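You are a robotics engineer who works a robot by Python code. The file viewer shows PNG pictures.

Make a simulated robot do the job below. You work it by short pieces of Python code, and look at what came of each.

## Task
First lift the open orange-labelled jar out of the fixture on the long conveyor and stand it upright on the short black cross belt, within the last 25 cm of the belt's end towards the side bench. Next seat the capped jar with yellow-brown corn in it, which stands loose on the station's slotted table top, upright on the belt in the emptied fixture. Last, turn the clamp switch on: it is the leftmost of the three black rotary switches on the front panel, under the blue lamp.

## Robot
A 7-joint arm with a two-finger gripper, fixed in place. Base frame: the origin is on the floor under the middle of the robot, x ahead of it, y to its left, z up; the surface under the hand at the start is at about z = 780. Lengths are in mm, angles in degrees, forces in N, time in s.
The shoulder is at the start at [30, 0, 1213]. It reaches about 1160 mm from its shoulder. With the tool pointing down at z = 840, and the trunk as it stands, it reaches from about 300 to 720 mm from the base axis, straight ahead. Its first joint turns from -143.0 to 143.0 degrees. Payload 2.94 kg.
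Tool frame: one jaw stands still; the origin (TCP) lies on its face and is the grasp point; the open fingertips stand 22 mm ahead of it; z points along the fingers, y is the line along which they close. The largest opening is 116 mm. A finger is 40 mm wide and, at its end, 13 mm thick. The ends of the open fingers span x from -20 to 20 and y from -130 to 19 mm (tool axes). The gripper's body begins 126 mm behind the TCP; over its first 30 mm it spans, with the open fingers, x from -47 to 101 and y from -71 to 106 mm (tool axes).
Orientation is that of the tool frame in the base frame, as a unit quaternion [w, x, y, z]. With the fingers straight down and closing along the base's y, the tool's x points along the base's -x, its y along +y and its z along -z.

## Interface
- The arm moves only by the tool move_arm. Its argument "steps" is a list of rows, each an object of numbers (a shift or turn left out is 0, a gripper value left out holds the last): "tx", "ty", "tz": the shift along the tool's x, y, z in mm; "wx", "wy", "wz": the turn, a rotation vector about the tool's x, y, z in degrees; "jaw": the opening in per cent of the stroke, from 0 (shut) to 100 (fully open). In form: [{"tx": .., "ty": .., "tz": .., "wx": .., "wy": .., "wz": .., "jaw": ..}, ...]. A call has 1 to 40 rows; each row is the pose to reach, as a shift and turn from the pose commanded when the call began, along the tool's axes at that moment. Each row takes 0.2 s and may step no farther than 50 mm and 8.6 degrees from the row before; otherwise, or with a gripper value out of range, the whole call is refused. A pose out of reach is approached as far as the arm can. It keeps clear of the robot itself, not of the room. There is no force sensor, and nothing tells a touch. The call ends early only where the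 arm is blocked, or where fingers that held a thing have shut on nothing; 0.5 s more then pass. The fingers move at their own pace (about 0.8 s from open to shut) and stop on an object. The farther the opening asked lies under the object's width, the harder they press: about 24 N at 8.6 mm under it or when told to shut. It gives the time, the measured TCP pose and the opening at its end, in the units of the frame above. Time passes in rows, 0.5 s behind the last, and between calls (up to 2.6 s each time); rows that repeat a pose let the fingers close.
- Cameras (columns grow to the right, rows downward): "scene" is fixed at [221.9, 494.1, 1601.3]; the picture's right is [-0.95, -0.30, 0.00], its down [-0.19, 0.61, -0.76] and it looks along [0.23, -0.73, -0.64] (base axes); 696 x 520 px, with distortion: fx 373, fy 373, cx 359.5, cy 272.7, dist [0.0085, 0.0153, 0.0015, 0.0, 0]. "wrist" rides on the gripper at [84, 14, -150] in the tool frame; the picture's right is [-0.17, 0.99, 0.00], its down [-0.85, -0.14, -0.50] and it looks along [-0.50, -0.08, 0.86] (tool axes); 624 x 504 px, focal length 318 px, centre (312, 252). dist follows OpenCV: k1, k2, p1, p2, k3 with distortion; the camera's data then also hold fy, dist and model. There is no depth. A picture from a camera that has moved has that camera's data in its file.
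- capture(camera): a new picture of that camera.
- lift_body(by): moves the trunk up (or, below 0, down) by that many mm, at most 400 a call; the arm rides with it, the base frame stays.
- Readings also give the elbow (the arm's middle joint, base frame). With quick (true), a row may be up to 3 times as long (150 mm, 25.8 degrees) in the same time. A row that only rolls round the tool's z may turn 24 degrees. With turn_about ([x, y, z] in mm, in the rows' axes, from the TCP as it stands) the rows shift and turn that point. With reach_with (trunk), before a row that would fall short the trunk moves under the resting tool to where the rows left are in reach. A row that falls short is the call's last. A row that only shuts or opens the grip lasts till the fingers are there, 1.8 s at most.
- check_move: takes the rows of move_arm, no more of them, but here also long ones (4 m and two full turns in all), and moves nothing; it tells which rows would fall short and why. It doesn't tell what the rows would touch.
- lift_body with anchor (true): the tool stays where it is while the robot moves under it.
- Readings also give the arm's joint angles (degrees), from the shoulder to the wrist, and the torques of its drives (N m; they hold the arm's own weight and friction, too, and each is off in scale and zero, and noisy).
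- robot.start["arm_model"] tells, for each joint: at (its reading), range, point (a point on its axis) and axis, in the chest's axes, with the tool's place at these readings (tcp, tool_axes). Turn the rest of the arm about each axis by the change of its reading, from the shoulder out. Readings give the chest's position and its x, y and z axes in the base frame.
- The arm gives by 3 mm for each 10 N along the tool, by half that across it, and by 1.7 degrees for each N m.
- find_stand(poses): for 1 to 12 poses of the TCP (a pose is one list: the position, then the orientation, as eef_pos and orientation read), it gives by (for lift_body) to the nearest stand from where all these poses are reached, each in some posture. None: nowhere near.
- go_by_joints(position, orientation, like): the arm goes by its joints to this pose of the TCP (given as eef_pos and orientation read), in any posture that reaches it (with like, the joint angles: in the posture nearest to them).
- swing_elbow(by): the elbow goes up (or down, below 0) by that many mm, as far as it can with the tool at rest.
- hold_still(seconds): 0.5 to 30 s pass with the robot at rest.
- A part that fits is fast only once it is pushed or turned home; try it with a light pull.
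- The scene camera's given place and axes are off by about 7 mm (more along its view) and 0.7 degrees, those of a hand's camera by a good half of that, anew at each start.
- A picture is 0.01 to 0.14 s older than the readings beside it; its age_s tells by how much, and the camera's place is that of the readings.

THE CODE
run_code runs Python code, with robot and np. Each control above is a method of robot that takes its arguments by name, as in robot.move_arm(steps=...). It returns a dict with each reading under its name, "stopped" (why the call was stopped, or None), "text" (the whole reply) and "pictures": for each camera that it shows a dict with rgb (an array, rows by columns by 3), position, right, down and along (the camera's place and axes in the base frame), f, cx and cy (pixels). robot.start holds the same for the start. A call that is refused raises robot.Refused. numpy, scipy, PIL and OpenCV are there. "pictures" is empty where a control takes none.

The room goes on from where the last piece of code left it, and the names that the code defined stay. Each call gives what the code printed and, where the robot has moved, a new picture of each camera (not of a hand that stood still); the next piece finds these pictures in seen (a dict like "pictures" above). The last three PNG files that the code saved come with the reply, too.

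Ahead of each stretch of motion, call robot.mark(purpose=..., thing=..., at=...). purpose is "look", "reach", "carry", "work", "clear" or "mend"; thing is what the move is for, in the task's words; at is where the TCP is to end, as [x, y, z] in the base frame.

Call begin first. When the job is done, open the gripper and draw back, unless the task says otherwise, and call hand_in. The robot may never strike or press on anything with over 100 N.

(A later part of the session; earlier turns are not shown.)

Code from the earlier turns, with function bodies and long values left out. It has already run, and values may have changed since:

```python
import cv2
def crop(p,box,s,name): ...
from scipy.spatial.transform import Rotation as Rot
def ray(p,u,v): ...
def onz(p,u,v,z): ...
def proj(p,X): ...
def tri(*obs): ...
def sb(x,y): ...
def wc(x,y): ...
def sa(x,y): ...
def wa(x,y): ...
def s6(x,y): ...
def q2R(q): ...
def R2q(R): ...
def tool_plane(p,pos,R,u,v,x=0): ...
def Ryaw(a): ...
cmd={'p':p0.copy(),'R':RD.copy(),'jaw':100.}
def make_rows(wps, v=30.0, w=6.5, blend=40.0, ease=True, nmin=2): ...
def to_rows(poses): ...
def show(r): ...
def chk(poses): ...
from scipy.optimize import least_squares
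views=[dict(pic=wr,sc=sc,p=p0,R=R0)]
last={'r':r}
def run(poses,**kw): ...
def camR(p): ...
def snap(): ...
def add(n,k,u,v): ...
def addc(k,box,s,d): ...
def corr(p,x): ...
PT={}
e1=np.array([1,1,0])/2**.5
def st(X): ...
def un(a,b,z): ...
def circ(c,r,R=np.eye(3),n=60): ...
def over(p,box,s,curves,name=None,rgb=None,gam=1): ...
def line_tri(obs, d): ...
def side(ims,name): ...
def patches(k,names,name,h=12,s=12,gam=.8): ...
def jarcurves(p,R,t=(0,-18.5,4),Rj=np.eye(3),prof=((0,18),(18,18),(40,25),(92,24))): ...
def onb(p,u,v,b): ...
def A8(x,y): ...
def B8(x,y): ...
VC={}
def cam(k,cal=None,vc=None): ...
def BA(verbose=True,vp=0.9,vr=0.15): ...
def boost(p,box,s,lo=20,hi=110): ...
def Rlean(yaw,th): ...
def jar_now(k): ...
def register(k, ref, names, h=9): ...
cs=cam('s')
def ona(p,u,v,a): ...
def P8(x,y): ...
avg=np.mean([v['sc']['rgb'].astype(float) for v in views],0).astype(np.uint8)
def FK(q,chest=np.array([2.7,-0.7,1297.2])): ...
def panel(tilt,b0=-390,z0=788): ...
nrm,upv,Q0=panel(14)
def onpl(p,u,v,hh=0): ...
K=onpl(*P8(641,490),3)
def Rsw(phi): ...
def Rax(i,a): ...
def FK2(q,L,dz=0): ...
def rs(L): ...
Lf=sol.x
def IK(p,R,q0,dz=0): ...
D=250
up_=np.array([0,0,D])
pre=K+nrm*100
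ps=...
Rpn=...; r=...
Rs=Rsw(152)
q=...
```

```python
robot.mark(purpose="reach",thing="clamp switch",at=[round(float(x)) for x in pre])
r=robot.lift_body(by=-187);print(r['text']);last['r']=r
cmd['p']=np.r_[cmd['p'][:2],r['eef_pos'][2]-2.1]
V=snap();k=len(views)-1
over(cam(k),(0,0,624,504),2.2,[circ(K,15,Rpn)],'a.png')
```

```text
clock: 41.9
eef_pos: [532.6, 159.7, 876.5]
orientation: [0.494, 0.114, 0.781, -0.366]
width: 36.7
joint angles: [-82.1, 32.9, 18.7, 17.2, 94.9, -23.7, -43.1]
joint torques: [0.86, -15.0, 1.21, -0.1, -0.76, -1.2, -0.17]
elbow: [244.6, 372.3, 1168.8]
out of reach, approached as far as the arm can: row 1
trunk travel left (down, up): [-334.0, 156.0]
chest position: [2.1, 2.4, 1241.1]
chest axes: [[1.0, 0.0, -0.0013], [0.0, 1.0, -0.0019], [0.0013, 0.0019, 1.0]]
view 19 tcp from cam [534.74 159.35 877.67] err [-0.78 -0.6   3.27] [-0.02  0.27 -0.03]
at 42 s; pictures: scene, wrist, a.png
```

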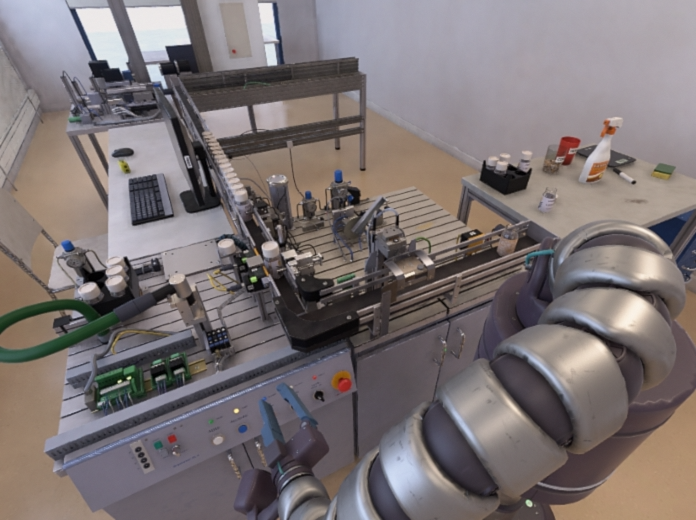

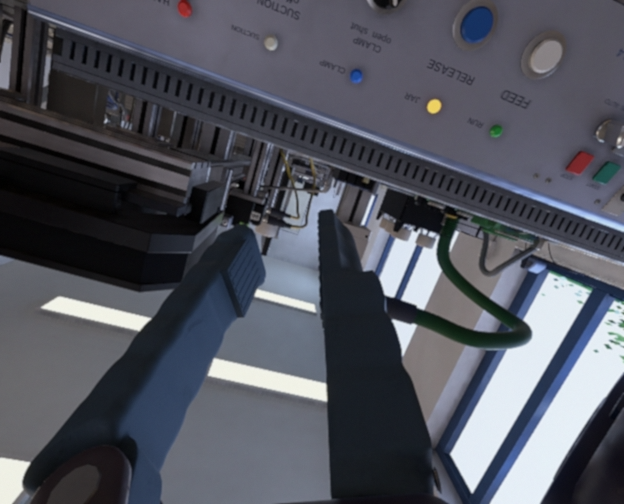

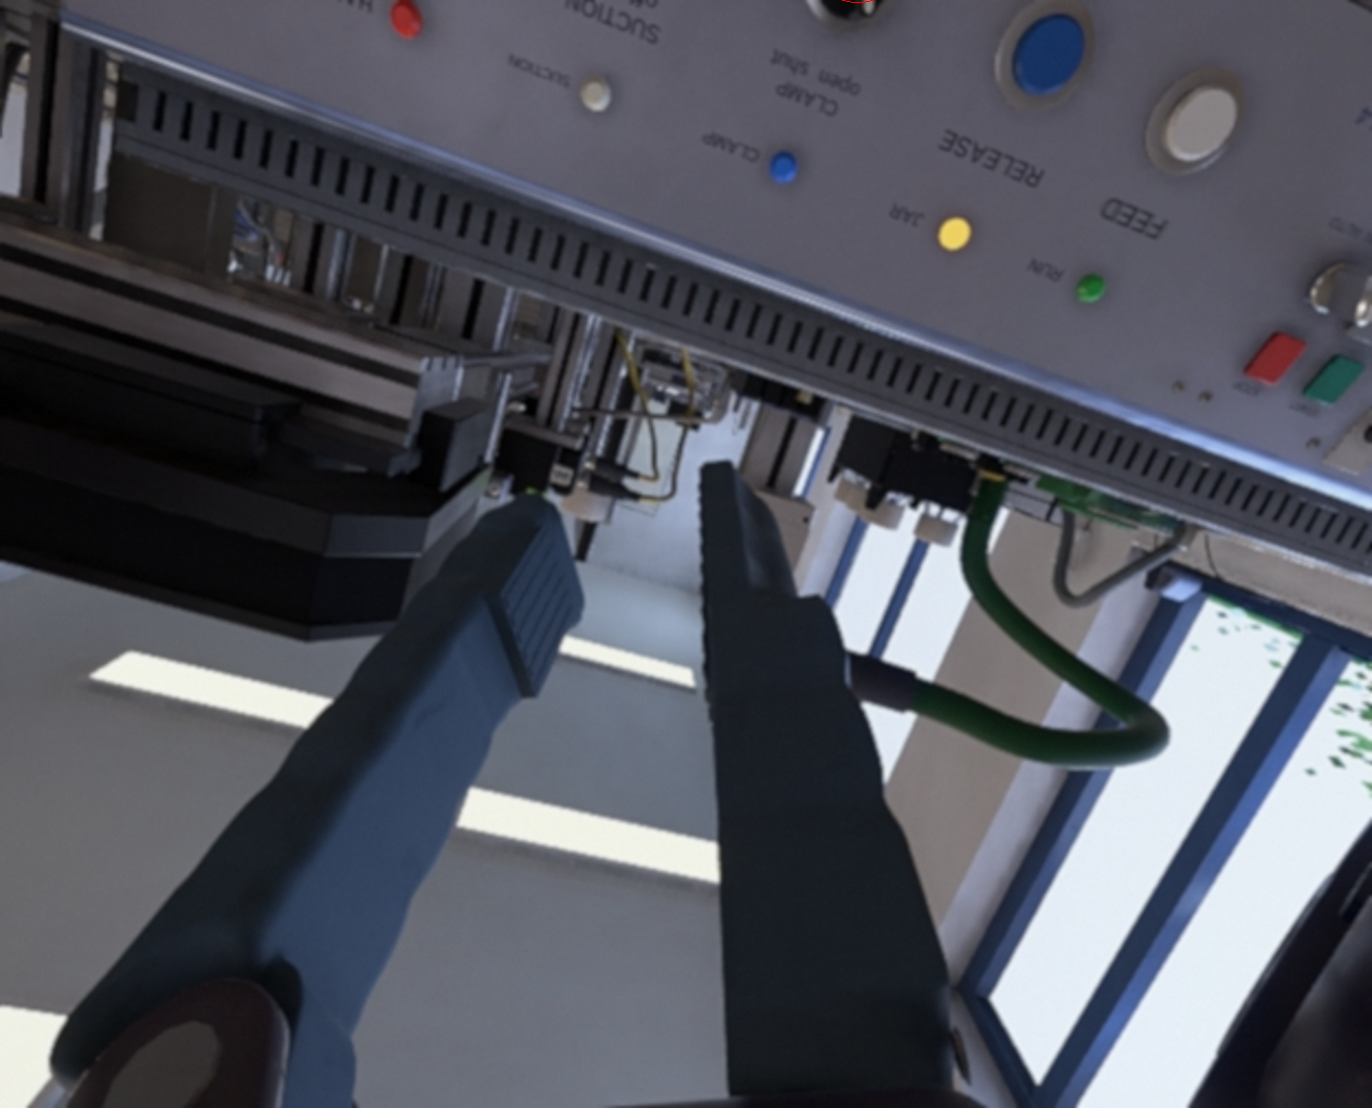

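```python
q=np.array(r['joint angles'])
for dz in(60,120,180):
    q,e=IK(cmd['p'],Rs,q,-57-dz);print(dz,q,round(e,1))
robot.mark(purpose="reach",thing="clamp switch",at=[round(float(x)) for x in pre])
r=robot.lift_body(by=-180,anchor=True);print(r['text']);last['r']=r
V=snap();k=len(views)-1
```

```text
60 [-81.54  29.12  20.59  19.63  88.45 -25.67 -41.93] 0.0
120 [-77.59  24.94  20.91  22.38  83.01 -28.13 -41.29] 0.0
180 [-73.61  21.27  19.99  24.54  81.59 -30.17 -42.73] 0.0
clock: 43.8
eef_pos: [533.4, 159.3, 879.1]
orientation: [0.494, 0.115, 0.78, -0.366]
width: 36.7
joint angles: [-82.0, 32.8, 18.7, 17.3, 94.6, -23.8, -43.0]
joint torques: [1.01, -15.27, 1.14, -0.11, -0.76, -1.21, -0.18]
elbow: [246.0, 367.5, 1168.9]
out of reach, approached as far as the arm can: row 1
trunk travel left (down, up): [-334.0, 156.0]
chest position: [2.1, 2.4, 1241.1]
chest axes: [[1.0, 0.0, -0.0013], [0.0, 1.0, -0.0019], [0.0013, 0.0019, 1.0]]
view 20 tcp from cam [534.15 158.41 880.71] err [-1.38 -1.55  6.31] [-0.13  0.12  0.04]
at 44 s; pictures: scene, wrist
```

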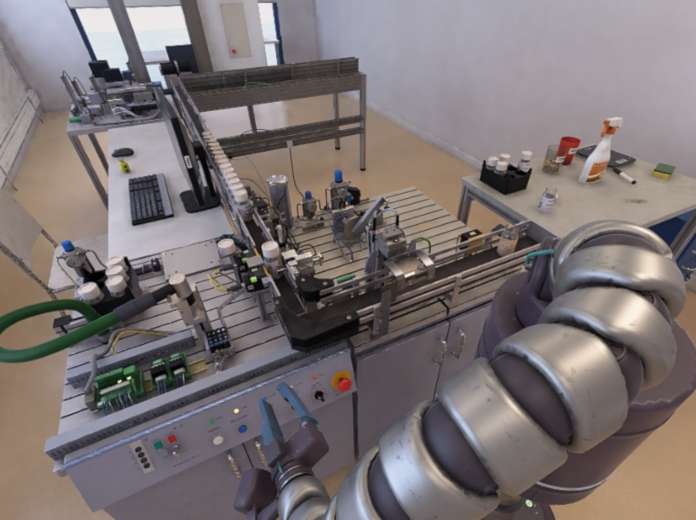

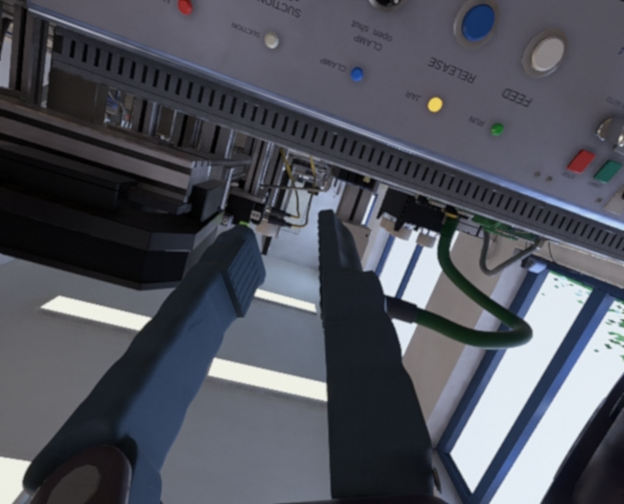

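```python
cmd['p']=np.r_[cmd['p'][:2],877.0]
def Rsw2(phi,tau): return Rsw(phi)@Rot.from_euler('y',tau,degrees=True).as_matrix()
for tau in(15,20,25,30,35):
    q=np.array(r['joint angles']);print('tau',tau)
    for P,R,j in make_rows([(K+nrm*30-Rsw2(150,tau)[:,2]*70,Rsw2(150,tau),32)]): q,e=IK(P,R,q,-57)
    print('  pre',q,round(e,1))
    for f in(135,150,180,210,225,240):
        R=Rsw2(f,tau);q,e=IK(K+nrm*14-R[:,2]*22,R,q,-57);print('  ',f,q,round(e,1))
    chk([(K+nrm*30-Rsw2(150,tau)[:,2]*70,Rsw2(150,tau),32)]+[(K+nrm*14-Rsw2(f,tau)[:,2]*22,Rsw2(f,tau),32) for f in(150,180,210,225,240)])
side([over(cs,(440,200,696,520),3,[],rgb=views[i]['sc']['rgb'],gam=.7) for i in(16,20)],'a.png')
```

```text
tau 15
  pre [-46.75  37.    -2.54  11.98 112.36 -23.02 -53.88] 9.5
   135 [-39.31  37.    -2.48  12.57 106.06 -21.17 -67.51] 30.2
   150 [-39.24  37.    -2.49  12.99 103.63 -20.82 -50.69] 20.5
   180 [-39.4   37.    -2.63  14.59  94.41 -20.44 -11.9 ] 7.1
   210 [-39.4   37.    -2.88  16.79  82.06 -21.07  30.65] 6.3
   225 [-39.28  37.    -2.99  17.77  76.92 -21.72  50.74] 11.2
   240 [-39.18  37.    -3.1   18.51  73.36 -22.4   69.13] 18.7
6 would fall short: row 1, 2, 3, 4, 5, 6 (row 1: joint 2 at its end (1 is at the shoulder); short by 12.0 mm and 1.0 degrees; the last pose is in reach with the trunk moved by -50.0 mm; with reach_with the robot looks for a place from which the rows are in reach)
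tau 20
  pre [-45.68  37.    -2.19  10.71 117.31 -23.27 -60.73] 2.2
   135 [-38.37  37.    -2.34  11.46 111.7  -21.25 -73.82] 27.2
   150 [-38.3   37.    -2.35  11.92 109.08 -20.71 -57.16] 14.0
   180 [-36.83  36.32  -3.39  14.97  95.28 -19.52 -13.35] 0.0
   210 [-31.25  36.31  -7.13  18.07  78.46 -21.21  34.13] 0.0
   225 [-37.32  37.    -3.61  18.67  71.19 -22.15  55.66] 0.7
   240 [-37.9   37.    -3.17  19.63  66.39 -23.09  74.82] 11.4
6 would fall short: row 2, 3, 6 (row 2: joint 2 at its end (1 is at the shoulder); short by 44.0 mm and 0.0 degrees; the last pose is in reach with the trunk moved by -50.0 mm; with reach_with the robot looks for a place from which the rows are in reach)
tau 25
  pre [-57.22  36.9    6.24   9.7  124.63 -21.5  -70.99] 0.0
   135 [-37.29  37.    -2.18  10.34 117.34 -21.48 -80.14] 25.3
   150 [-37.14  37.    -2.2   10.79 114.9  -20.77 -64.17] 8.6
   180 [-30.68  34.92  -6.05  16.24  95.19 -18.1  -13.26] 0.1
   210 [-20.55  35.18 -12.96  19.68  75.26 -20.72  37.48] 0.1
   225 [-17.88  36.41 -14.42  20.12  68.88 -23.52  57.02] 0.0
   240 [-35.7   37.    -3.44  20.83  58.94 -24.16  80.26] 5.1
6 would fall short: row 2 (row 2: joint 2 at its end (1 is at the shoulder); short by 20.0 mm and 0.0 degrees; another posture of the arm reaches the last pose; with reach_with the robot looks for a place from which the rows are in reach)
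tau 30
  pre [-54.86  36.13   6.41   9.55 128.77 -21.24 -76.52] 0.0
   135 [-36.01  37.    -2.05   9.25 122.81 -21.84 -86.25] 24.7
   150 [-35.76  37.    -2.05   9.63 120.94 -21.   -71.48] 4.5
   180 [-22.72  33.79 -10.04  17.02  97.03 -16.78 -14.87] 0.1
   210 [ -7.55  34.44 -20.39  20.5   74.18 -19.97  38.25] 0.1
   225 [ -3.57  36.07 -21.9   21.05  65.77 -23.64  57.34] 0.0
   240 [-26.09  37.    -7.8   22.02  53.32 -26.04  82.98] 0.4
6 every row is in reach
tau 35
  pre [-52.1   35.56   6.33   9.14 133.36 -21.31 -82.48] 0.0
   135 [-34.59  37.    -1.93   8.21 128.04 -22.31 -92.  ] 25.2
   150 [-34.18  37.    -1.88   8.48 127.01 -21.38 -78.82] 1.8
   180 [-13.84  32.94 -14.7   17.26 101.04 -15.46 -18.68] 0.1
   210 [  6.8   34.09 -28.17  20.52  74.01 -18.86  36.27] 0.1
   225 [ 11.36  36.12 -28.9   21.38  62.07 -23.3   55.3 ] 0.0
   240 [ -8.02  37.   -16.58  22.97  49.44 -27.59  80.97] 0.1
6 every row is in reach
at 44 s; pictures: scene, wrist, a.png
```

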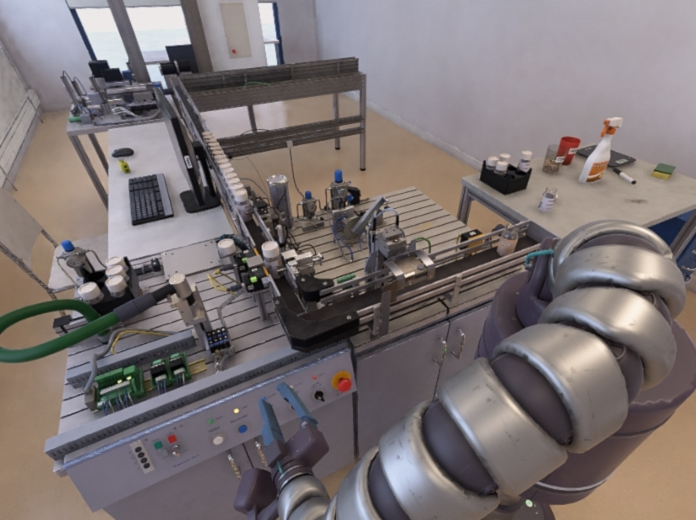

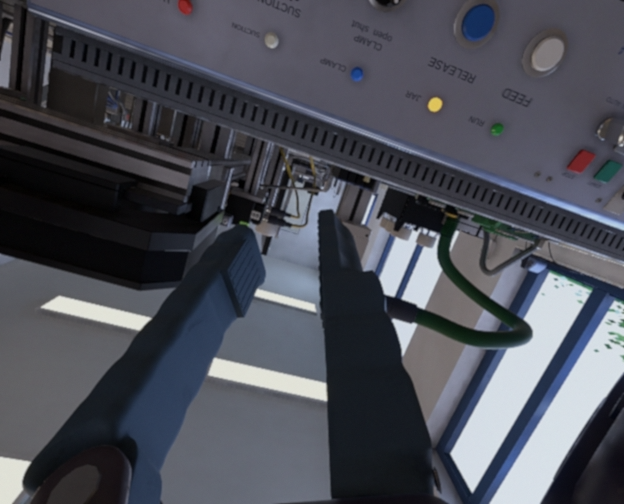

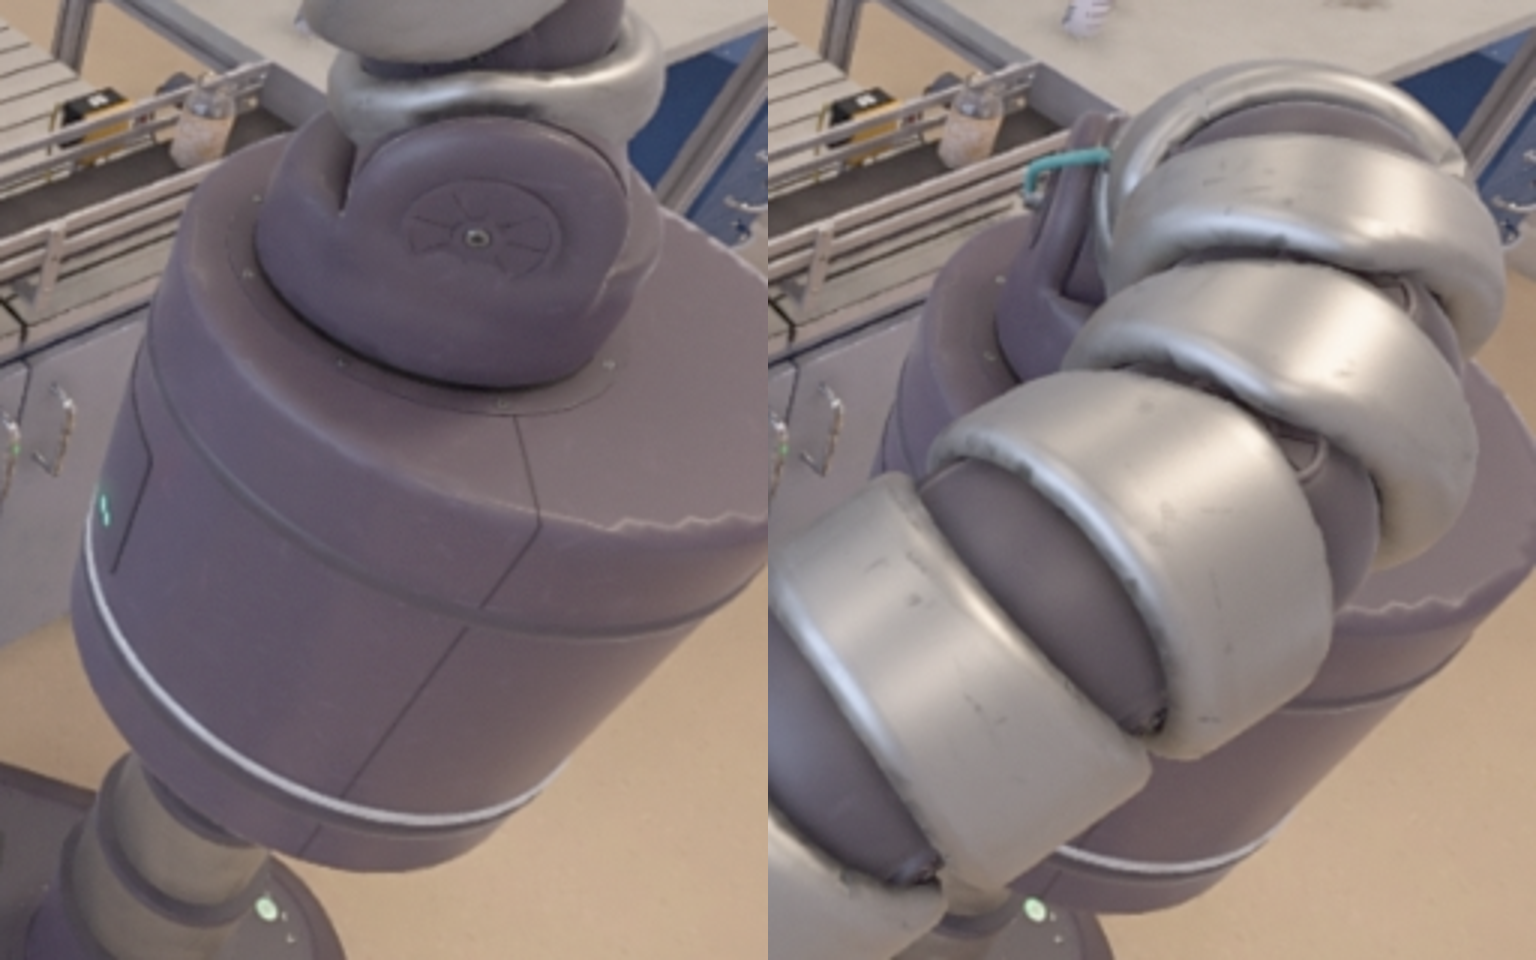

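```python
Rs=Rsw2(150,28)
pre=K+nrm*32-Rs[:,2]*72+Rs[:,1]*14
ps=make_rows([(pre,Rs,32)],v=28,w=5)
chk(ps)
robot.mark(purpose="reach",thing="clamp switch",at=[round(float(x)) for x in pre])
r=run(ps);print(r['text'])
V=snap();k=len(views)-1
over(cam(k),(0,0,624,504),2.2,[circ(K,15,Rpn)],'a.png',gam=.7)
u,v=proj(cam(k),K);over(cam(k),(int(u)-60,int(v)-60,int(u)+60,int(v)+70),9,[],'b.png',gam=.5);print(int(u)-60,int(v)-60)
```

```text
8 every row is in reach
{'stopped': None, 'clock': 45.9, 'eef_pos': [562.2, 171.2, 736.4], 'orientation': [0.285, 0.188, 0.877, -0.338], 'width': 36.7, 'joint angles': [-54.9, 36.8, 5.8, 8.8, 127.9, -21.7, -76.1], 'joint torques': [0.04, -16.72, 0.39, -3.34, -1.38, -1.4, -0.16], 'elbow': [339.1, 339.1, 1118.0], 'trunk travel left (down, up)': [-334.0, 156.0]}
err [-0.7  -2.43  1.16] [0.03 0.1  0.29]
clock: 45.9
eef_pos: [562.2, 171.2, 736.4]
orientation: [0.285, 0.188, 0.877, -0.338]
width: 36.7
joint angles: [-54.9, 36.8, 5.8, 8.8, 127.9, -21.7, -76.1]
joint torques: [0.04, -16.72, 0.39, -3.34, -1.38, -1.4, -0.16]
elbow: [339.1, 339.1, 1118.0]
joints allow a turn about the tool's z of: [250.0, -100.0]
trunk travel left (down, up): [-334.0, 156.0]
chest position: [3.1, 3.0, 1239.1]
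chest axes: [[1.0, 0.0001, -0.0017], [-0.0001, 1.0, -0.0018], [0.0017, 0.0018, 1.0]]
view 21 tcp from cam [562.09 171.05 737.04] err [-0.81 -2.57  1.8 ] [-0.11  0.26  0.05]
248 153
at 46 s; pictures: scene, wrist, a.png, b.png
```

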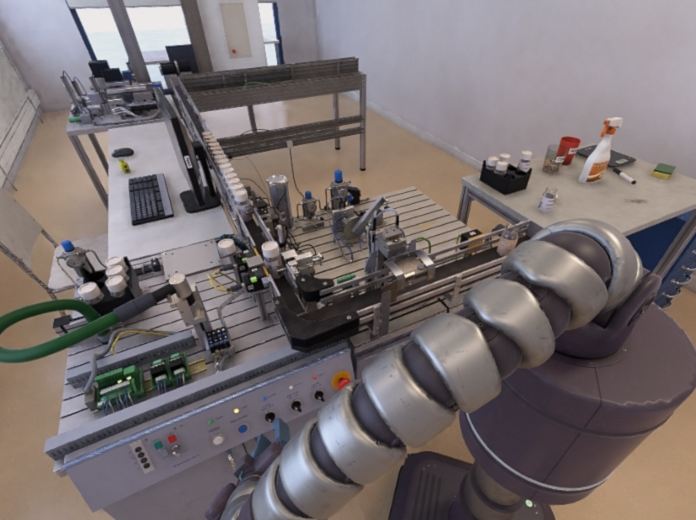

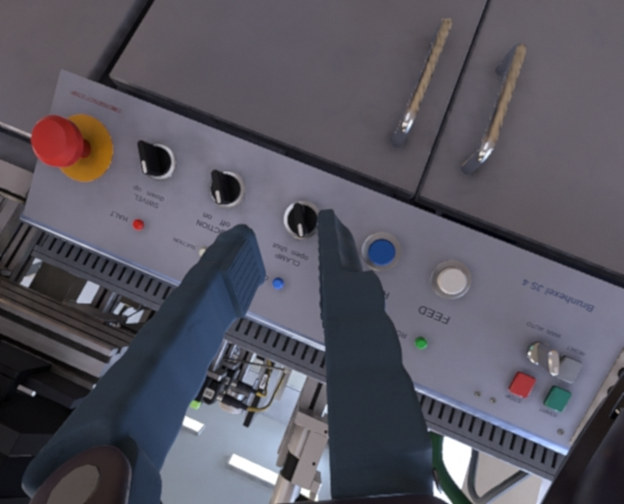

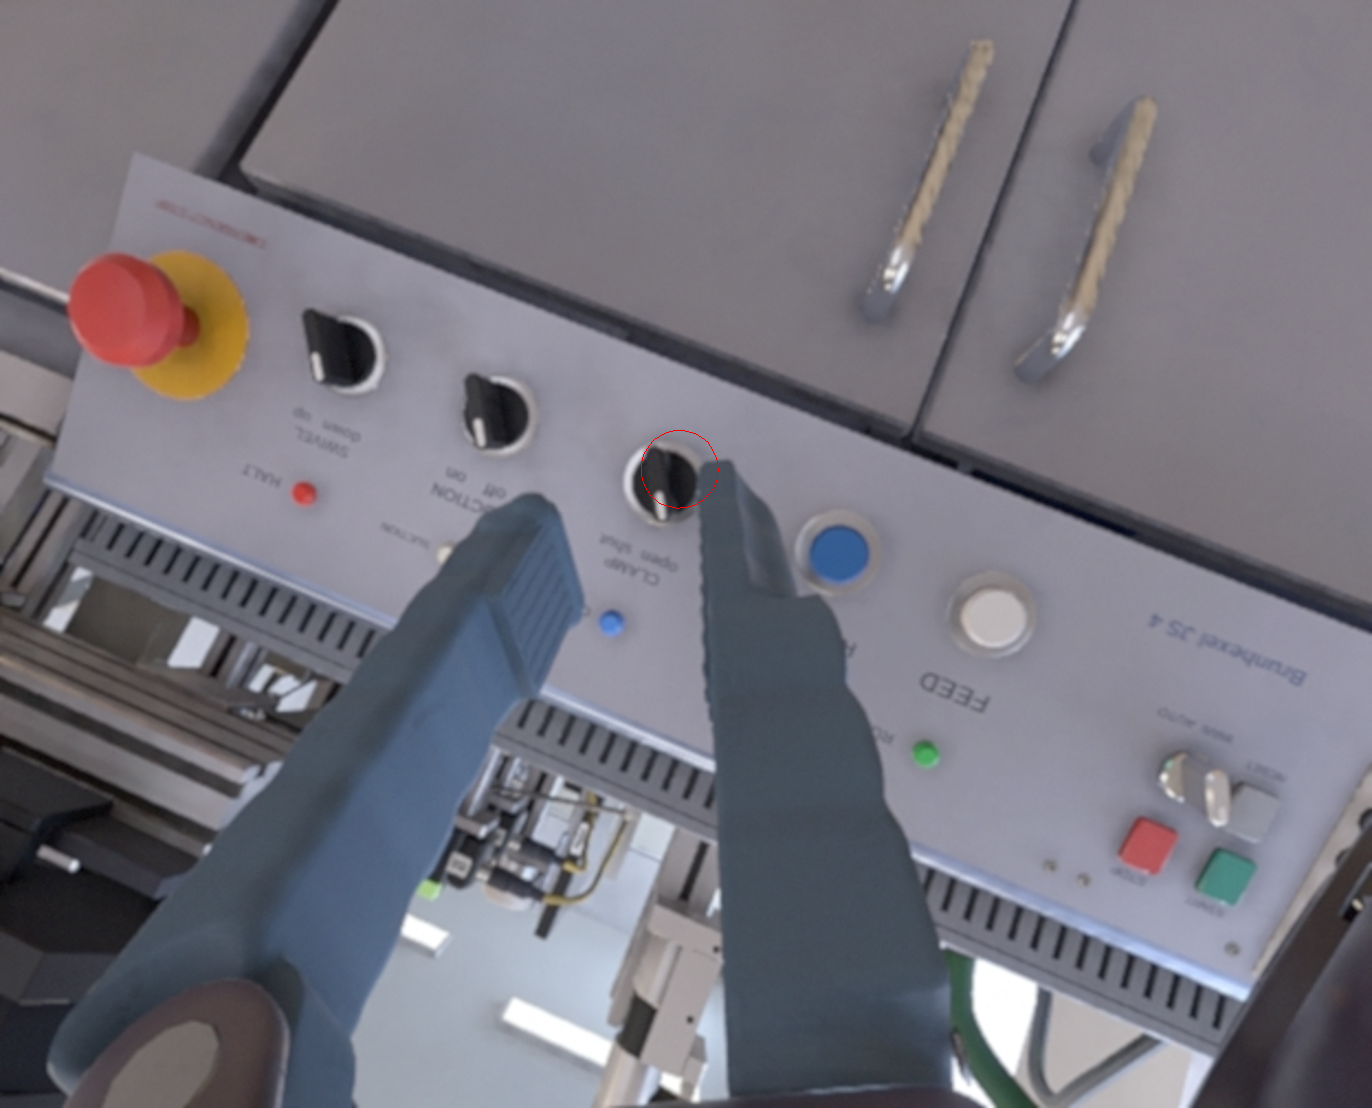

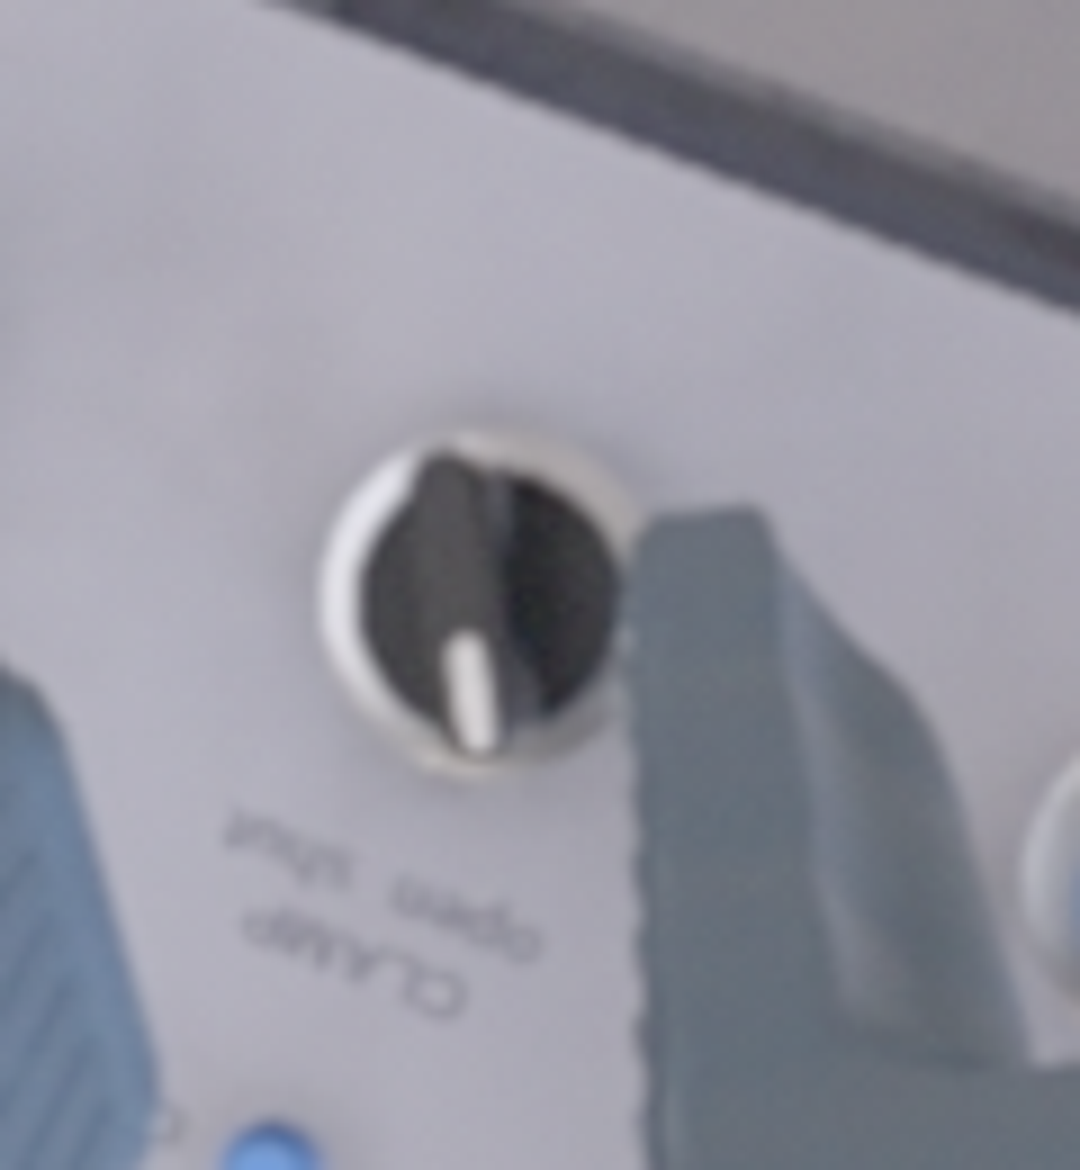

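```python
addc(21,(0,0),2.2,dict(Lb=(611,623),Lg=(926,754),Lr=(304,493),bb=(839,553),bw=(994,617),stop=(1148,845),start=(1227,876),sc1=(1050,866),sc2=(1083,879),cBR=(135,152)))
addc(19,(0,0),2.2,dict(Lb=(783,166),Lg=(1090,288),Lr=(406,19),bb=(1049,53),bw=(1201,122),stop=(1275,356),start=(1334,377),sc1=(1179,386),sc2=(1206,396),Ly=(954,233),Lw=(595,93)))
addc(18,(0,0),2.2,dict(Lb=(809,89),Lg=(1121,219),stop=(1309,292),sc1=(1210,324),sc2=(1237,335),Ly=(983,161)))
addc('s',(190,355),8,dict(Lg=(168,535),Ly=(371,446),Lb=(595,350),Lw=(806,260),Lr=(995,181),bw=(227,682),bb=(423,591),mk1=(638,523),mk2=(849,428),mk3=(1035,343)))
addc('s',(30,330),4,dict(stop=(568,436),start=(513,460),sc1=(606,383),sc2=(580,393)))
addc(21,(248,153),9,dict(mk1=(471,692)));addc(21,(0,0),2.2,dict(mk2=(479,432),mk3=(317,367)))
pn=['Lb','Lg','Lr','Ly','Lw','bb','bw','stop','start','sc1','sc2','mk1','mk2','mk3']
BA(pn)
for n in pn: d=PT[n]-Q0;print(n,round(d@e1,1),round(d@upv,1),round(d@nrm,1))
over(cam(21),(125,125,335,250),7,[],'a.png',gam=.5)
```

```text
{'w': array([-4.63, -1.87, -4.39,  0.57, -0.33,  0.04]), 's': array([ 0.25, -0.33, -3.81, -0.09, -0.44,  0.2 ])} sd [0.63 1.1  1.02 0.14 0.13 0.13 2.48 2.99 2.09 0.15 0.13 0.09] cost 73.42326216440372
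{0: array([ 0.3 ,  0.44,  0.29, -0.03, -0.05,  0.03]), 1: array([0.02, 0.3 , 0.26, 0.14, 0.07, 0.05]), 2: array([-0.05, -0.7 , -0.47,  0.17,  0.06, -0.07]), 7: array([ 0.19,  0.26,  0.48, -0.02,  0.01, -0.04]), 6: array([-0.13, -0.23,  0.21,  0.05,  0.02, -0.06]), 8: array([ 0.11, -0.23,  0.11,  0.06,  0.02, -0.01]), 9: array([ 0.12,  0.51, -0.19, -0.15,  0.03, -0.01]), 10: array([ 0.27,  0.07,  0.03, -0.01,  0.03,  0.  ]), 13: array([ 0.73, -0.98, -1.04, -0.06, -0.06,  0.12]), 14: array([-0.38, -1.28, -1.19,  0.24, -0.05, -0.1 ]), 15: array([-1.01,  0.4 ,  0.11,  0.37, -0.03, -0.24]), 16: array([-0.51,  0.91, -0.43,  0.27,  0.02, -0.1 ]), 18: array([ 0.88, -0.68, -0.02,  0.12,  0.02,  0.05]), 19: array([-0.46,  0.12,  0.02, -0.04, -0.04,  0.08]), 21: array([ 0.39,  0.77, -0.18, -0.13,  0.03, -0.13])}
Lb [612.15  81.9  755.86] [ 490.77 -374.94  755.86] [1.2 1.3 1.2] [(21, 0.2), (19, 0.3), (18, 0.2), ('s', 0.1)]
Lg [704.87 173.29 756.19] [ 620.95 -375.88  756.19] [1.5 1.1 1.2] [(21, 0.2), (19, 0.2), (18, 0.2), ('s', 0.5)]
Lr [516.83 -13.75 755.28] [ 355.73 -375.18  755.28] [1.  1.8 1.4] [(21, 0.3), (19, 0.3), ('s', 0.2)]
bb [647.42 145.96 701.21] [ 561.   -354.58  701.21] [1.5 1.2 1.4] [(21, 0.2), (19, 0.2), ('s', 0.3)]
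bw [689.21 188.92 702.11] [ 620.93 -353.76  702.11] [1.6 1.1 1.4] [(21, 0.1), (19, 0.1), ('s', 0.1)]
stop [765.06 235.41 755.53] [ 707.43 -374.52  755.53] [1.7 1.1 1.3] [(21, 0.2), (19, 0.2), (18, 0.1), ('s', 0.2)]
start [786.28 256.37 754.96] [ 737.27 -374.71  754.96] [1.7 1.1 1.3] [(21, 0.4), (19, 0.5), ('s', 0.2)]
sc1 [751.83 210.3  776.8 ] [ 680.33 -382.93  776.8 ] [1.6 1.1 1.2] [(21, 0.1), (19, 0.2), (18, 0.1), ('s', 0.1)]
sc2 [761.85 219.61 776.65] [ 694.   -383.43  776.65] [1.6 1.1 1.3] [(21, 0.6), (19, 0.4), (18, 0.4), ('s', 0.1)]
Ly [662.04 130.83 755.77] [ 560.65 -375.62  755.77] [1.8 1.3 1.3] [(19, 0.1), (18, 0.2), ('s', 0.1)]
Lw [562.58  32.43 755.7 ] [ 420.73 -374.87  755.7 ] [1.4 1.8 1.4] [(19, 0.1), ('s', 0.3)]
mk1 [589.36 110.76 713.65] [ 495.06 -338.42  713.65] [1.3 1.6 1.4] [('s', 0.0), (21, 0.0)]
mk2 [539.64  61.34 713.45] [ 424.95 -338.21  713.45] [1.1 1.8 1.4] [('s', 0.1), (21, 0.0)]
mk3 [494.06  15.21 713.39] [ 360.11 -338.6   713.39] [1.  1.9 1.5] [('s', 0.0), (21, 0.0)]
Lb 490.8 -34.8 6.8
Lg 620.9 -34.3 6.0
Lr 355.7 -35.3 6.5
Ly 560.6 -34.7 6.2
Lw 420.7 -35.0 6.9
bb 561.0 -92.8 13.4
bw 620.9 -92.1 14.4
stop 707.4 -35.3 7.2
start 737.3 -35.8 6.8
sc1 680.3 -12.6 4.2
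sc2 694.0 -12.6 3.6
mk1 495.1 -84.6 32.1
mk2 425.0 -84.9 32.2
mk3 360.1 -84.8 31.8
at 46 s; pictures: a.png
```

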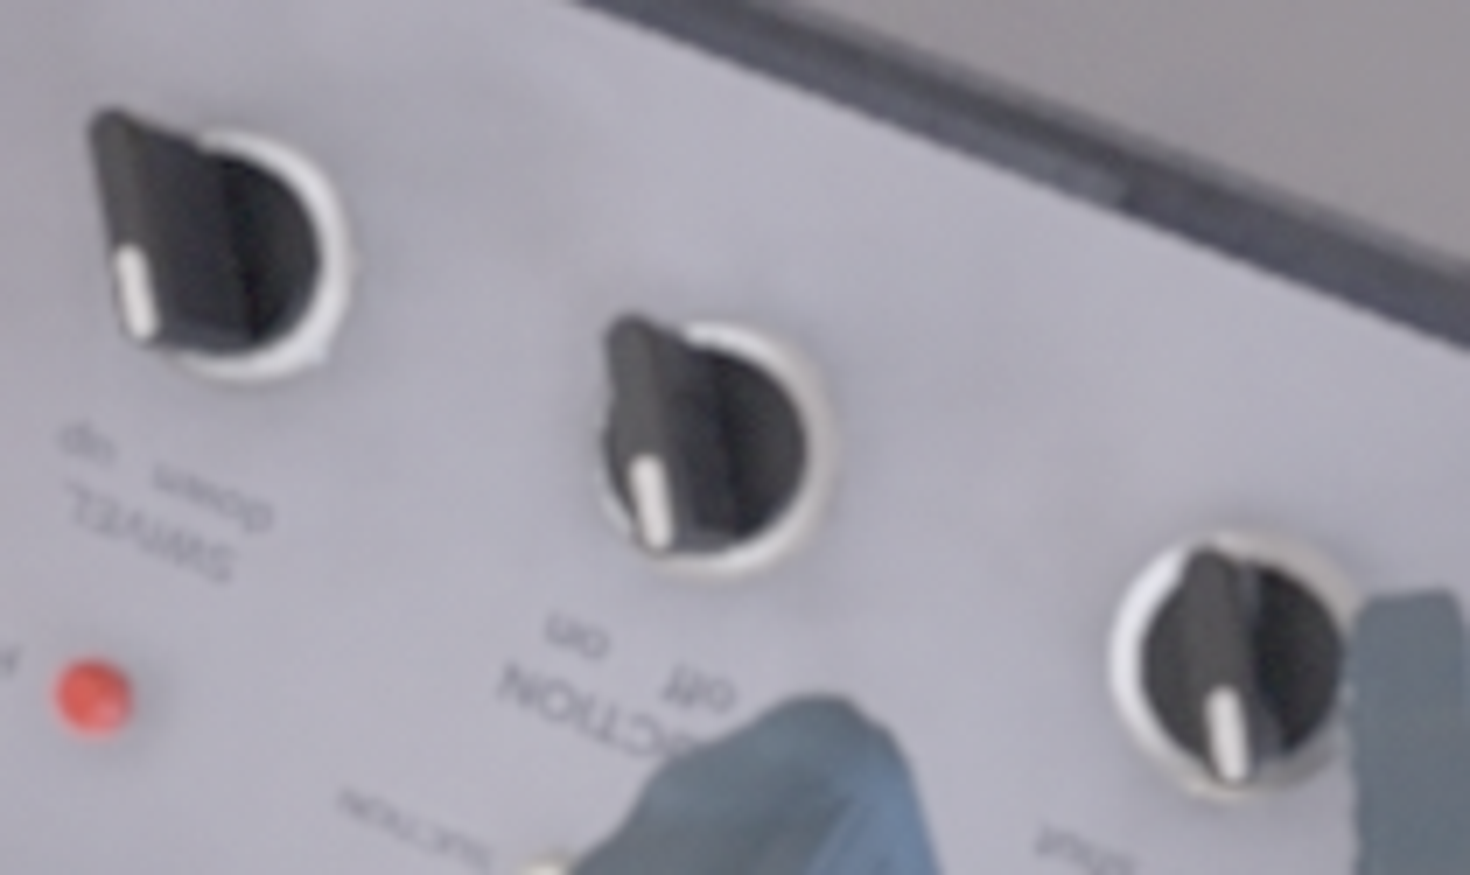

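```python
cs=cam('s');c21=cam(21)
flat=[tri((cam(19),1134/2.2,217/2.2),(c21,955/2.2,691/2.2),(cam(18),1167/2.2,144/2.2),P8(192,595)),
tri((cam(19),807/2.2,100/2.2),(c21,632/2.2,571/2.2),P8(615,402)),
tri((cam(19),815/2.2,73/2.2),(c21,638/2.2,553/2.2),P8(618,421)),
tri((c21,135/2.2,152/2.2),P8(1338,280)),
tri((c21,1227/2.2,650/2.2),(cs,30+625/4,330+524/4)),(PT['sc1'],0),(PT['sc2'],0)]
Xs=np.array([st(x[0]) for x in flat]);print(Xs,[x[1] for x in flat])
co=np.polyfit(Xs[:,2],Xs[:,1],1);tilt=np.degrees(np.arctan(-co[0]));print(tilt,Xs[:,1]-np.polyval(co,Xs[:,2]))
nrm,upv,Q0=panel(tilt,np.polyval(co,788),788);Rpn=np.stack([-e1,upv,nrm],1)
def pc(X): d=X-Q0;return np.array([d@e1,d@upv,d@nrm])
for n in('mk1','mk2','bb','bw','Lb'):print(n,pc(PT[n]))
H=pc(PT['mk1'])[2]
def Z9(x,y): return (c21,248+x/9,153+y/9)
def Z7(x,y): return (c21,125+x/7,125+y/7)
a,b=onpl(*Z9(441,448),H),onpl(*Z9(481,765),H);print('fin ends',pc(a),pc(b),pc((a+b)/2),np.linalg.norm(a-b),np.degrees(np.arctan2((b-a)@-e1,(b-a)@upv)))
for x0,y0,x1,y1 in((110,106,145,350),(630,314,659,558)):
    a_,b_=onpl(*Z7(x0,y0),H),onpl(*Z7(x1,y1),H);print(pc((a_+b_)/2),np.linalg.norm(a_-b_),np.degrees(np.arctan2((b_-a_)@-e1,(b_-a_)@upv)))
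K=(a+b)/2-nrm*H
def knob(Kc,phi=-30,hc=10,th=6.5):
    f=np.radians(phi);u=upv*np.cos(f)-e1*np.sin(f);w=np.cross(nrm,u)
    rect=lambda hh:np.array([Kc+nrm*hh+u*13*i+w*th/2*j for i,j in((1,1),(1,-1),(-1,-1),(-1,1),(1,1))])
    return [circ(Kc+nrm*1,16,Rpn),circ(Kc+nrm*hc,11.5,Rpn),rect(H),rect(hc)]
cv=[];
for d in(0,70,135): cv+=knob(K-e1*d)+[K[None]]*2
over(c21,(125,125,335,250),7,cv,'a.png',gam=.5)
over(cam(19),(350,0,420,40),14,knob(K),'b.png',gam=.5)
over(cs,(250,385,310,435),16,knob(K)+[K[None]]*2+knob(K-70*e1),'c.png',rgb=avg,gam=.6)
```

```text
[[ 621.55 -368.97  730.6 ]
 [ 490.73 -368.4   735.1 ]
 [ 490.73 -366.28  727.8 ]
 [ 245.58 -345.28  658.  ]
 [ 700.88 -351.15  682.3 ]
 [ 680.33 -382.93  776.8 ]
 [ 694.   -383.43  776.65]] [[0.1, 0.1, 0.2, 0.1], [0.5, 0.5, 0.7], [0.2, 0.0, 0.2], [0.4, 0.4], [0.0, 0.0], 0, 0]
18.020125869555624 [-1.08  0.95  0.69 -1.01  1.02 -0.01 -0.56]
mk1 [495.06 -85.59  22.78]
mk2 [424.95 -85.85  22.92]
bb [561.   -92.42   3.56]
bw [620.93 -91.82   4.62]
Lb [490.77 -34.16   1.1 ]
fin ends [ 485.15 -103.88   22.78] [498.13 -80.09  22.78] [491.64 -91.99  22.78] 27.099370606773967 -28.6005219628051
[357.33 -92.3   22.78] 27.18257949423968 -27.245793087303394
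[422.03 -92.16  22.78] 26.954145754669092 -26.921610296285152
at 46 s; pictures: a.png, b.png, c.png
```

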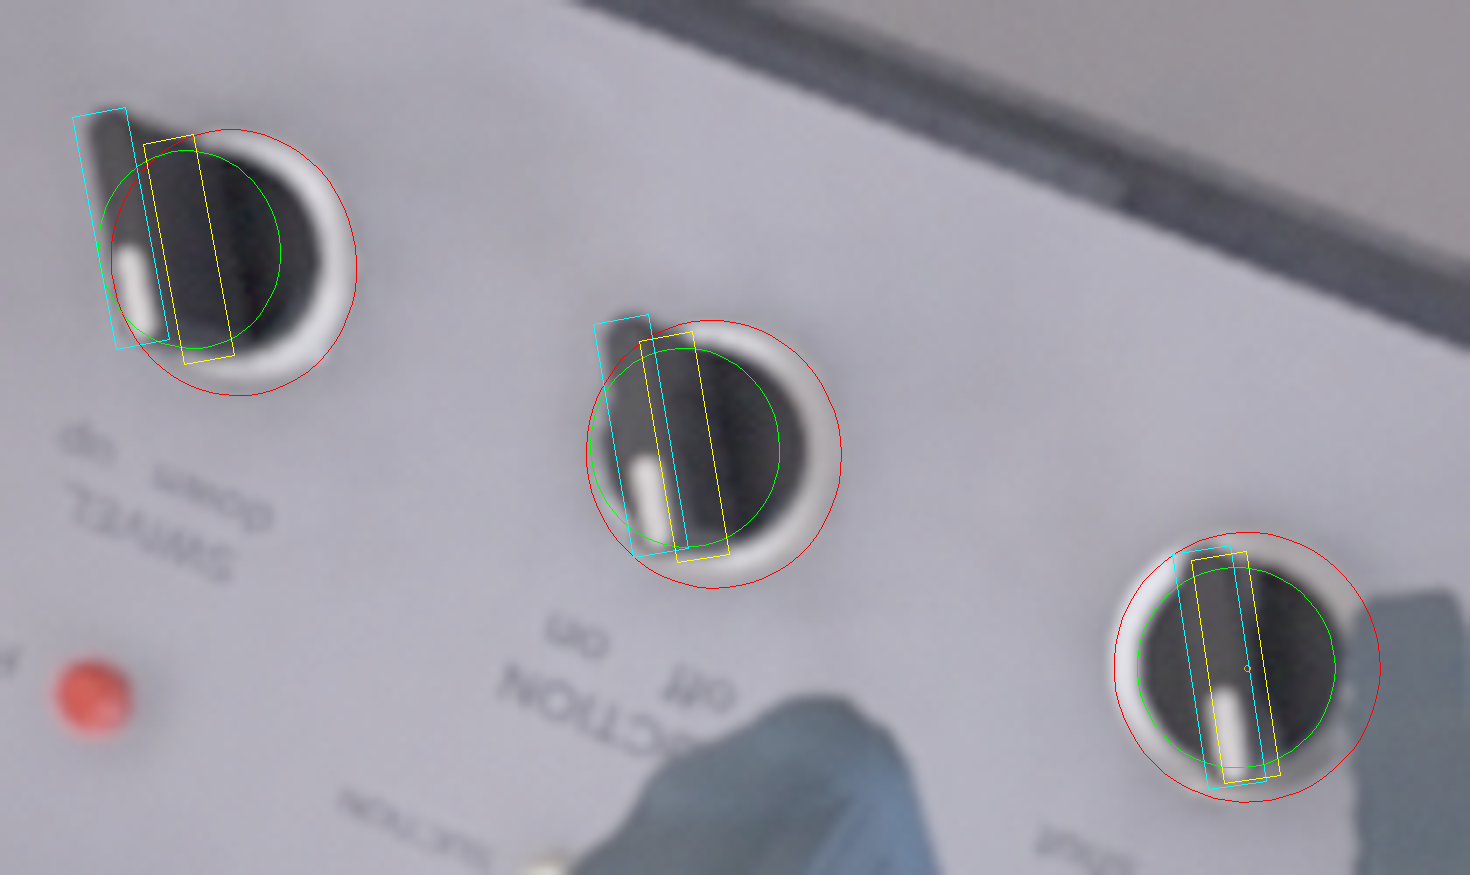

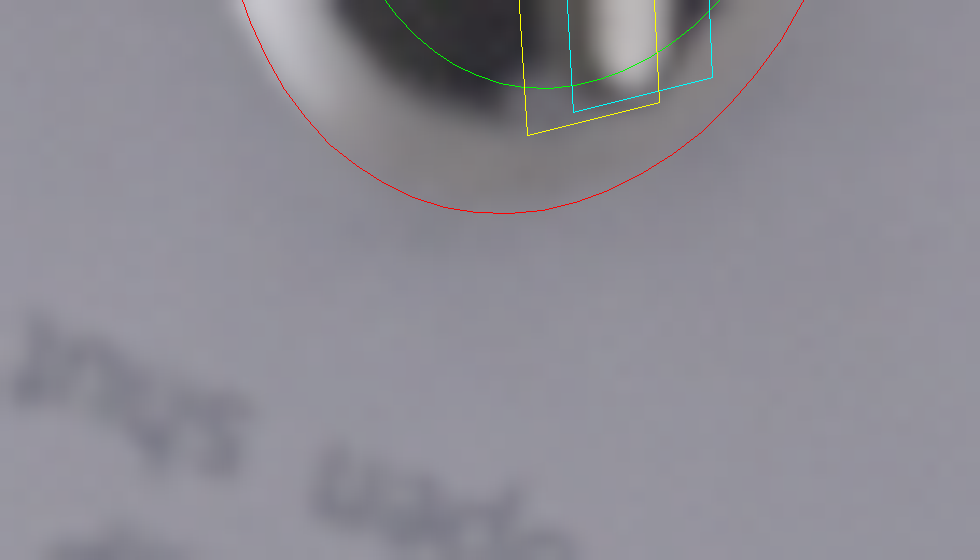

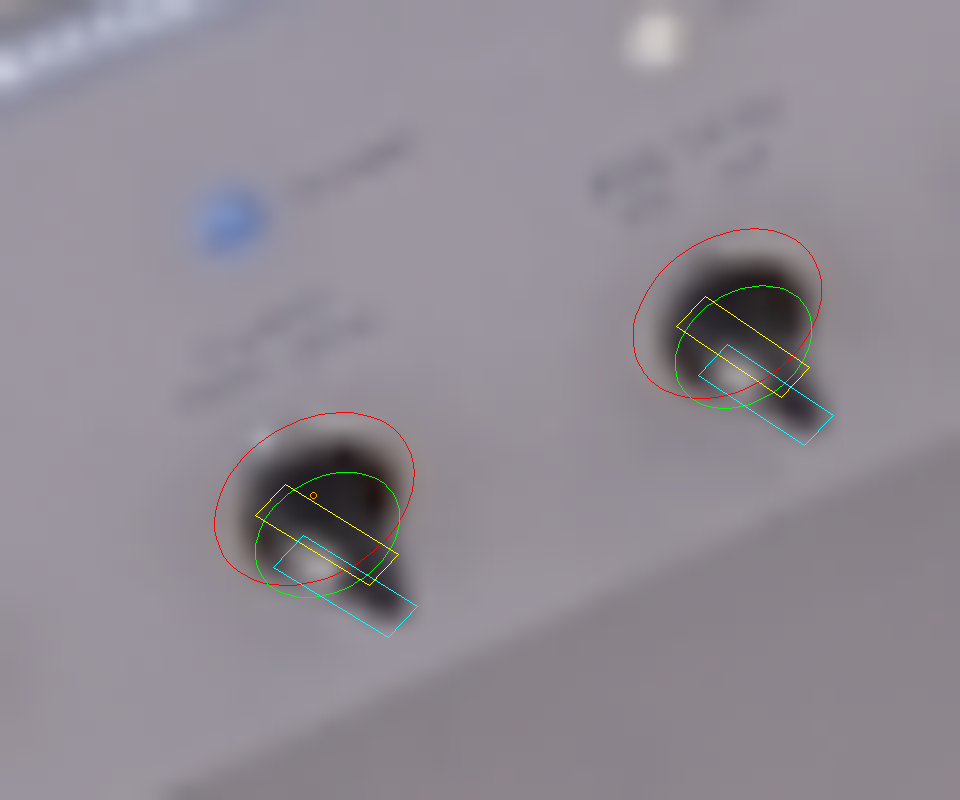

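```python
robot.mark(purpose="reach",thing="clamp switch",at=[round(float(x)) for x in cmd['p']])
r=robot.lift_body(by=-130,anchor=True);print(r['text']);last['r']=r
V=snap();k=len(views)-1
```

```text
clock: 48.5
eef_pos: [560.3, 172.2, 735.9]
orientation: [0.283, 0.189, 0.877, -0.339]
width: 36.7
joint angles: [-56.9, 29.3, 8.9, 15.1, 119.7, -21.4, -72.1]
joint torques: [2.87, -3.8, -5.39, -16.19, -0.62, -1.47, -0.21]
elbow: [352.7, 343.3, 1125.1]
trunk travel left (down, up): [-204.0, 286.0]
chest position: [2.1, 2.1, 1117.4]
chest axes: [[1.0, 0.0003, -0.0018], [-0.0003, 1.0, -0.0018], [0.0018, 0.0018, 1.0]]
view 22 tcp from cam [561.74 170.84 735.53] err [-1.16 -2.78  0.29] [-0.01  0.24  0.07]
at 49 s; pictures: scene, wrist
```

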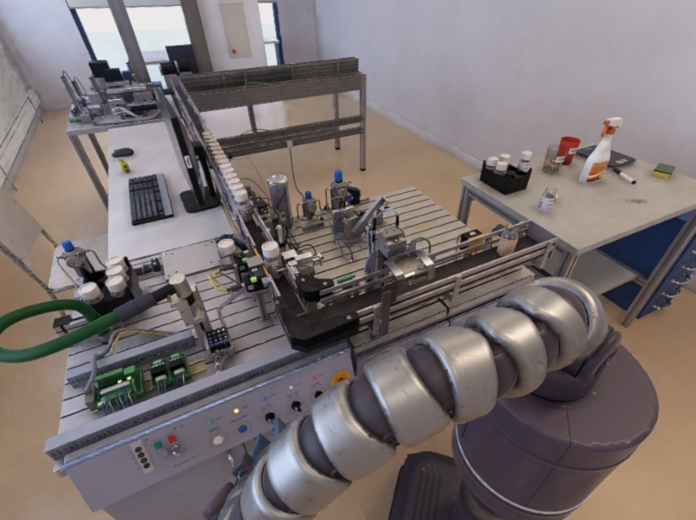

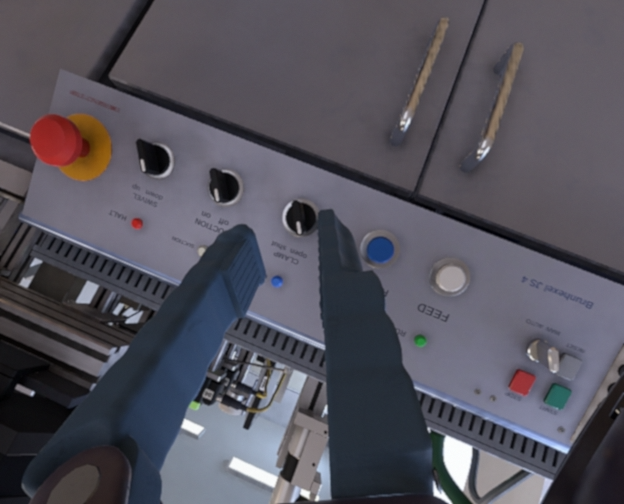

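```python
def register2(k,ref,names,h=9):
    g=lambda p:cv2.cvtColor(p['rgb'],cv2.COLOR_RGB2GRAY).astype(np.float32)
    A,Bm=views[ref]['pic']['rgb'].astype(np.float32),views[k]['pic']['rgb'].astype(np.float32);ca,cb=cam(ref),cam(k);o={}
    for n in names:
        X=PT[n];u,v=proj(cb,X)
        if not(h+8<u<616-h and h+8<v<496-h): continue
        q=X+np.array([8*i*e1+8*j*upv for i,j in((1,1),(1,-1),(-1,1),(-1,-1))])
        H_=cv2.getPerspectiveTransform((proj(ca,q)-.5).astype(np.float32),((proj(cb,q)-[u,v]+h)*4).astype(np.float32))
        T=cv2.warpPerspective(A,H_,(8*h,8*h),flags=cv2.INTER_CUBIC)
        M=np.array([[4,0,(h+7-u+.5)*4],[0,4,(h+7-v+.5)*4]],np.float32)
        W=cv2.warpAffine(Bm,M,(8*(h+7),8*(h+7)),flags=cv2.INTER_CUBIC)
        _,mx,_,loc=cv2.minMaxLoc(cv2.matchTemplate(W,T,cv2.TM_CCOEFF_NORMED))
        d=np.array(loc)/4-7;print(n,round(mx,2),d,end='; ')
        if mx>.8:o[n]=np.array([u,v])+d
    def res(x): return np.r_[x[:3]/1.5,x[3:]/0.2,np.concatenate([(proj(cam(k,None,{k:x}),PT[n])-q)/.5 for n,q in o.items()])]
    VC[k]=least_squares(res,np.zeros(6),loss='soft_l1').x;print('\n',VC[k])
def toolpose(k):
    c0=cam(k,None,{});c=cam(k);dR=camR(c)@np.linalg.inv(camR(c0))
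    return c['position']+dR@(views[k]['p']-c0['position']),dR@views[k]['R']
PN=['Lb','Lg','Lr','bb','bw','stop','start','mk2','mk3']
register2(22,21,PN,h=14)
pt,Rt=toolpose(22);off=pt-cmd['p'];print(off)
Rs=Rsw(151)
g=K+nrm*34.5+Rs[:,1]*9.0
ps=make_rows([(g+nrm*24-off,Rsw2(151,3),24),(g-off,Rs,22)],v=16,w=5.5,blend=10)
for P,R,j in ps: print(pc(P+R[:,2]*22))
chk(ps+[(K+nrm*34+Rsw(f)[:,1]*3.2,Rsw(f),0) for f in(151,170,190,215)]+[(K+nrm*110,Rsw(215),30)])
```

```text
Lb 0.96 [-1.  -5.5]; Lg 0.99 [-1.5 -5.5]; Lr 0.99 [-1.25 -5.  ]; bb 0.99 [-1.75 -5.5 ]; bw 0.98 [-1.75 -5.75]; stop 0.99 [-1.5 -5.5]; start 0.99 [-1.25 -5.5 ]; mk2 1.0 [-1.5 -5.5]; mk3 1.0 [-1.25 -5.5 ]; 
 [ 1.35  4.26 -0.1  -0.04 -0.04  0.01]
[ 1.3  -1.31  3.85]
[513.73 -93.27  65.7 ]
[510.36 -95.2   59.01]
[506.17 -97.57  50.82]
[502.   -99.9   42.81]
[ 499.38 -101.18   32.35]
[ 499.36 -100.88   20.17]
[ 499.52 -100.58   13.06]
12 every row is in reach
at 49 s; pictures: scene, wrist
```

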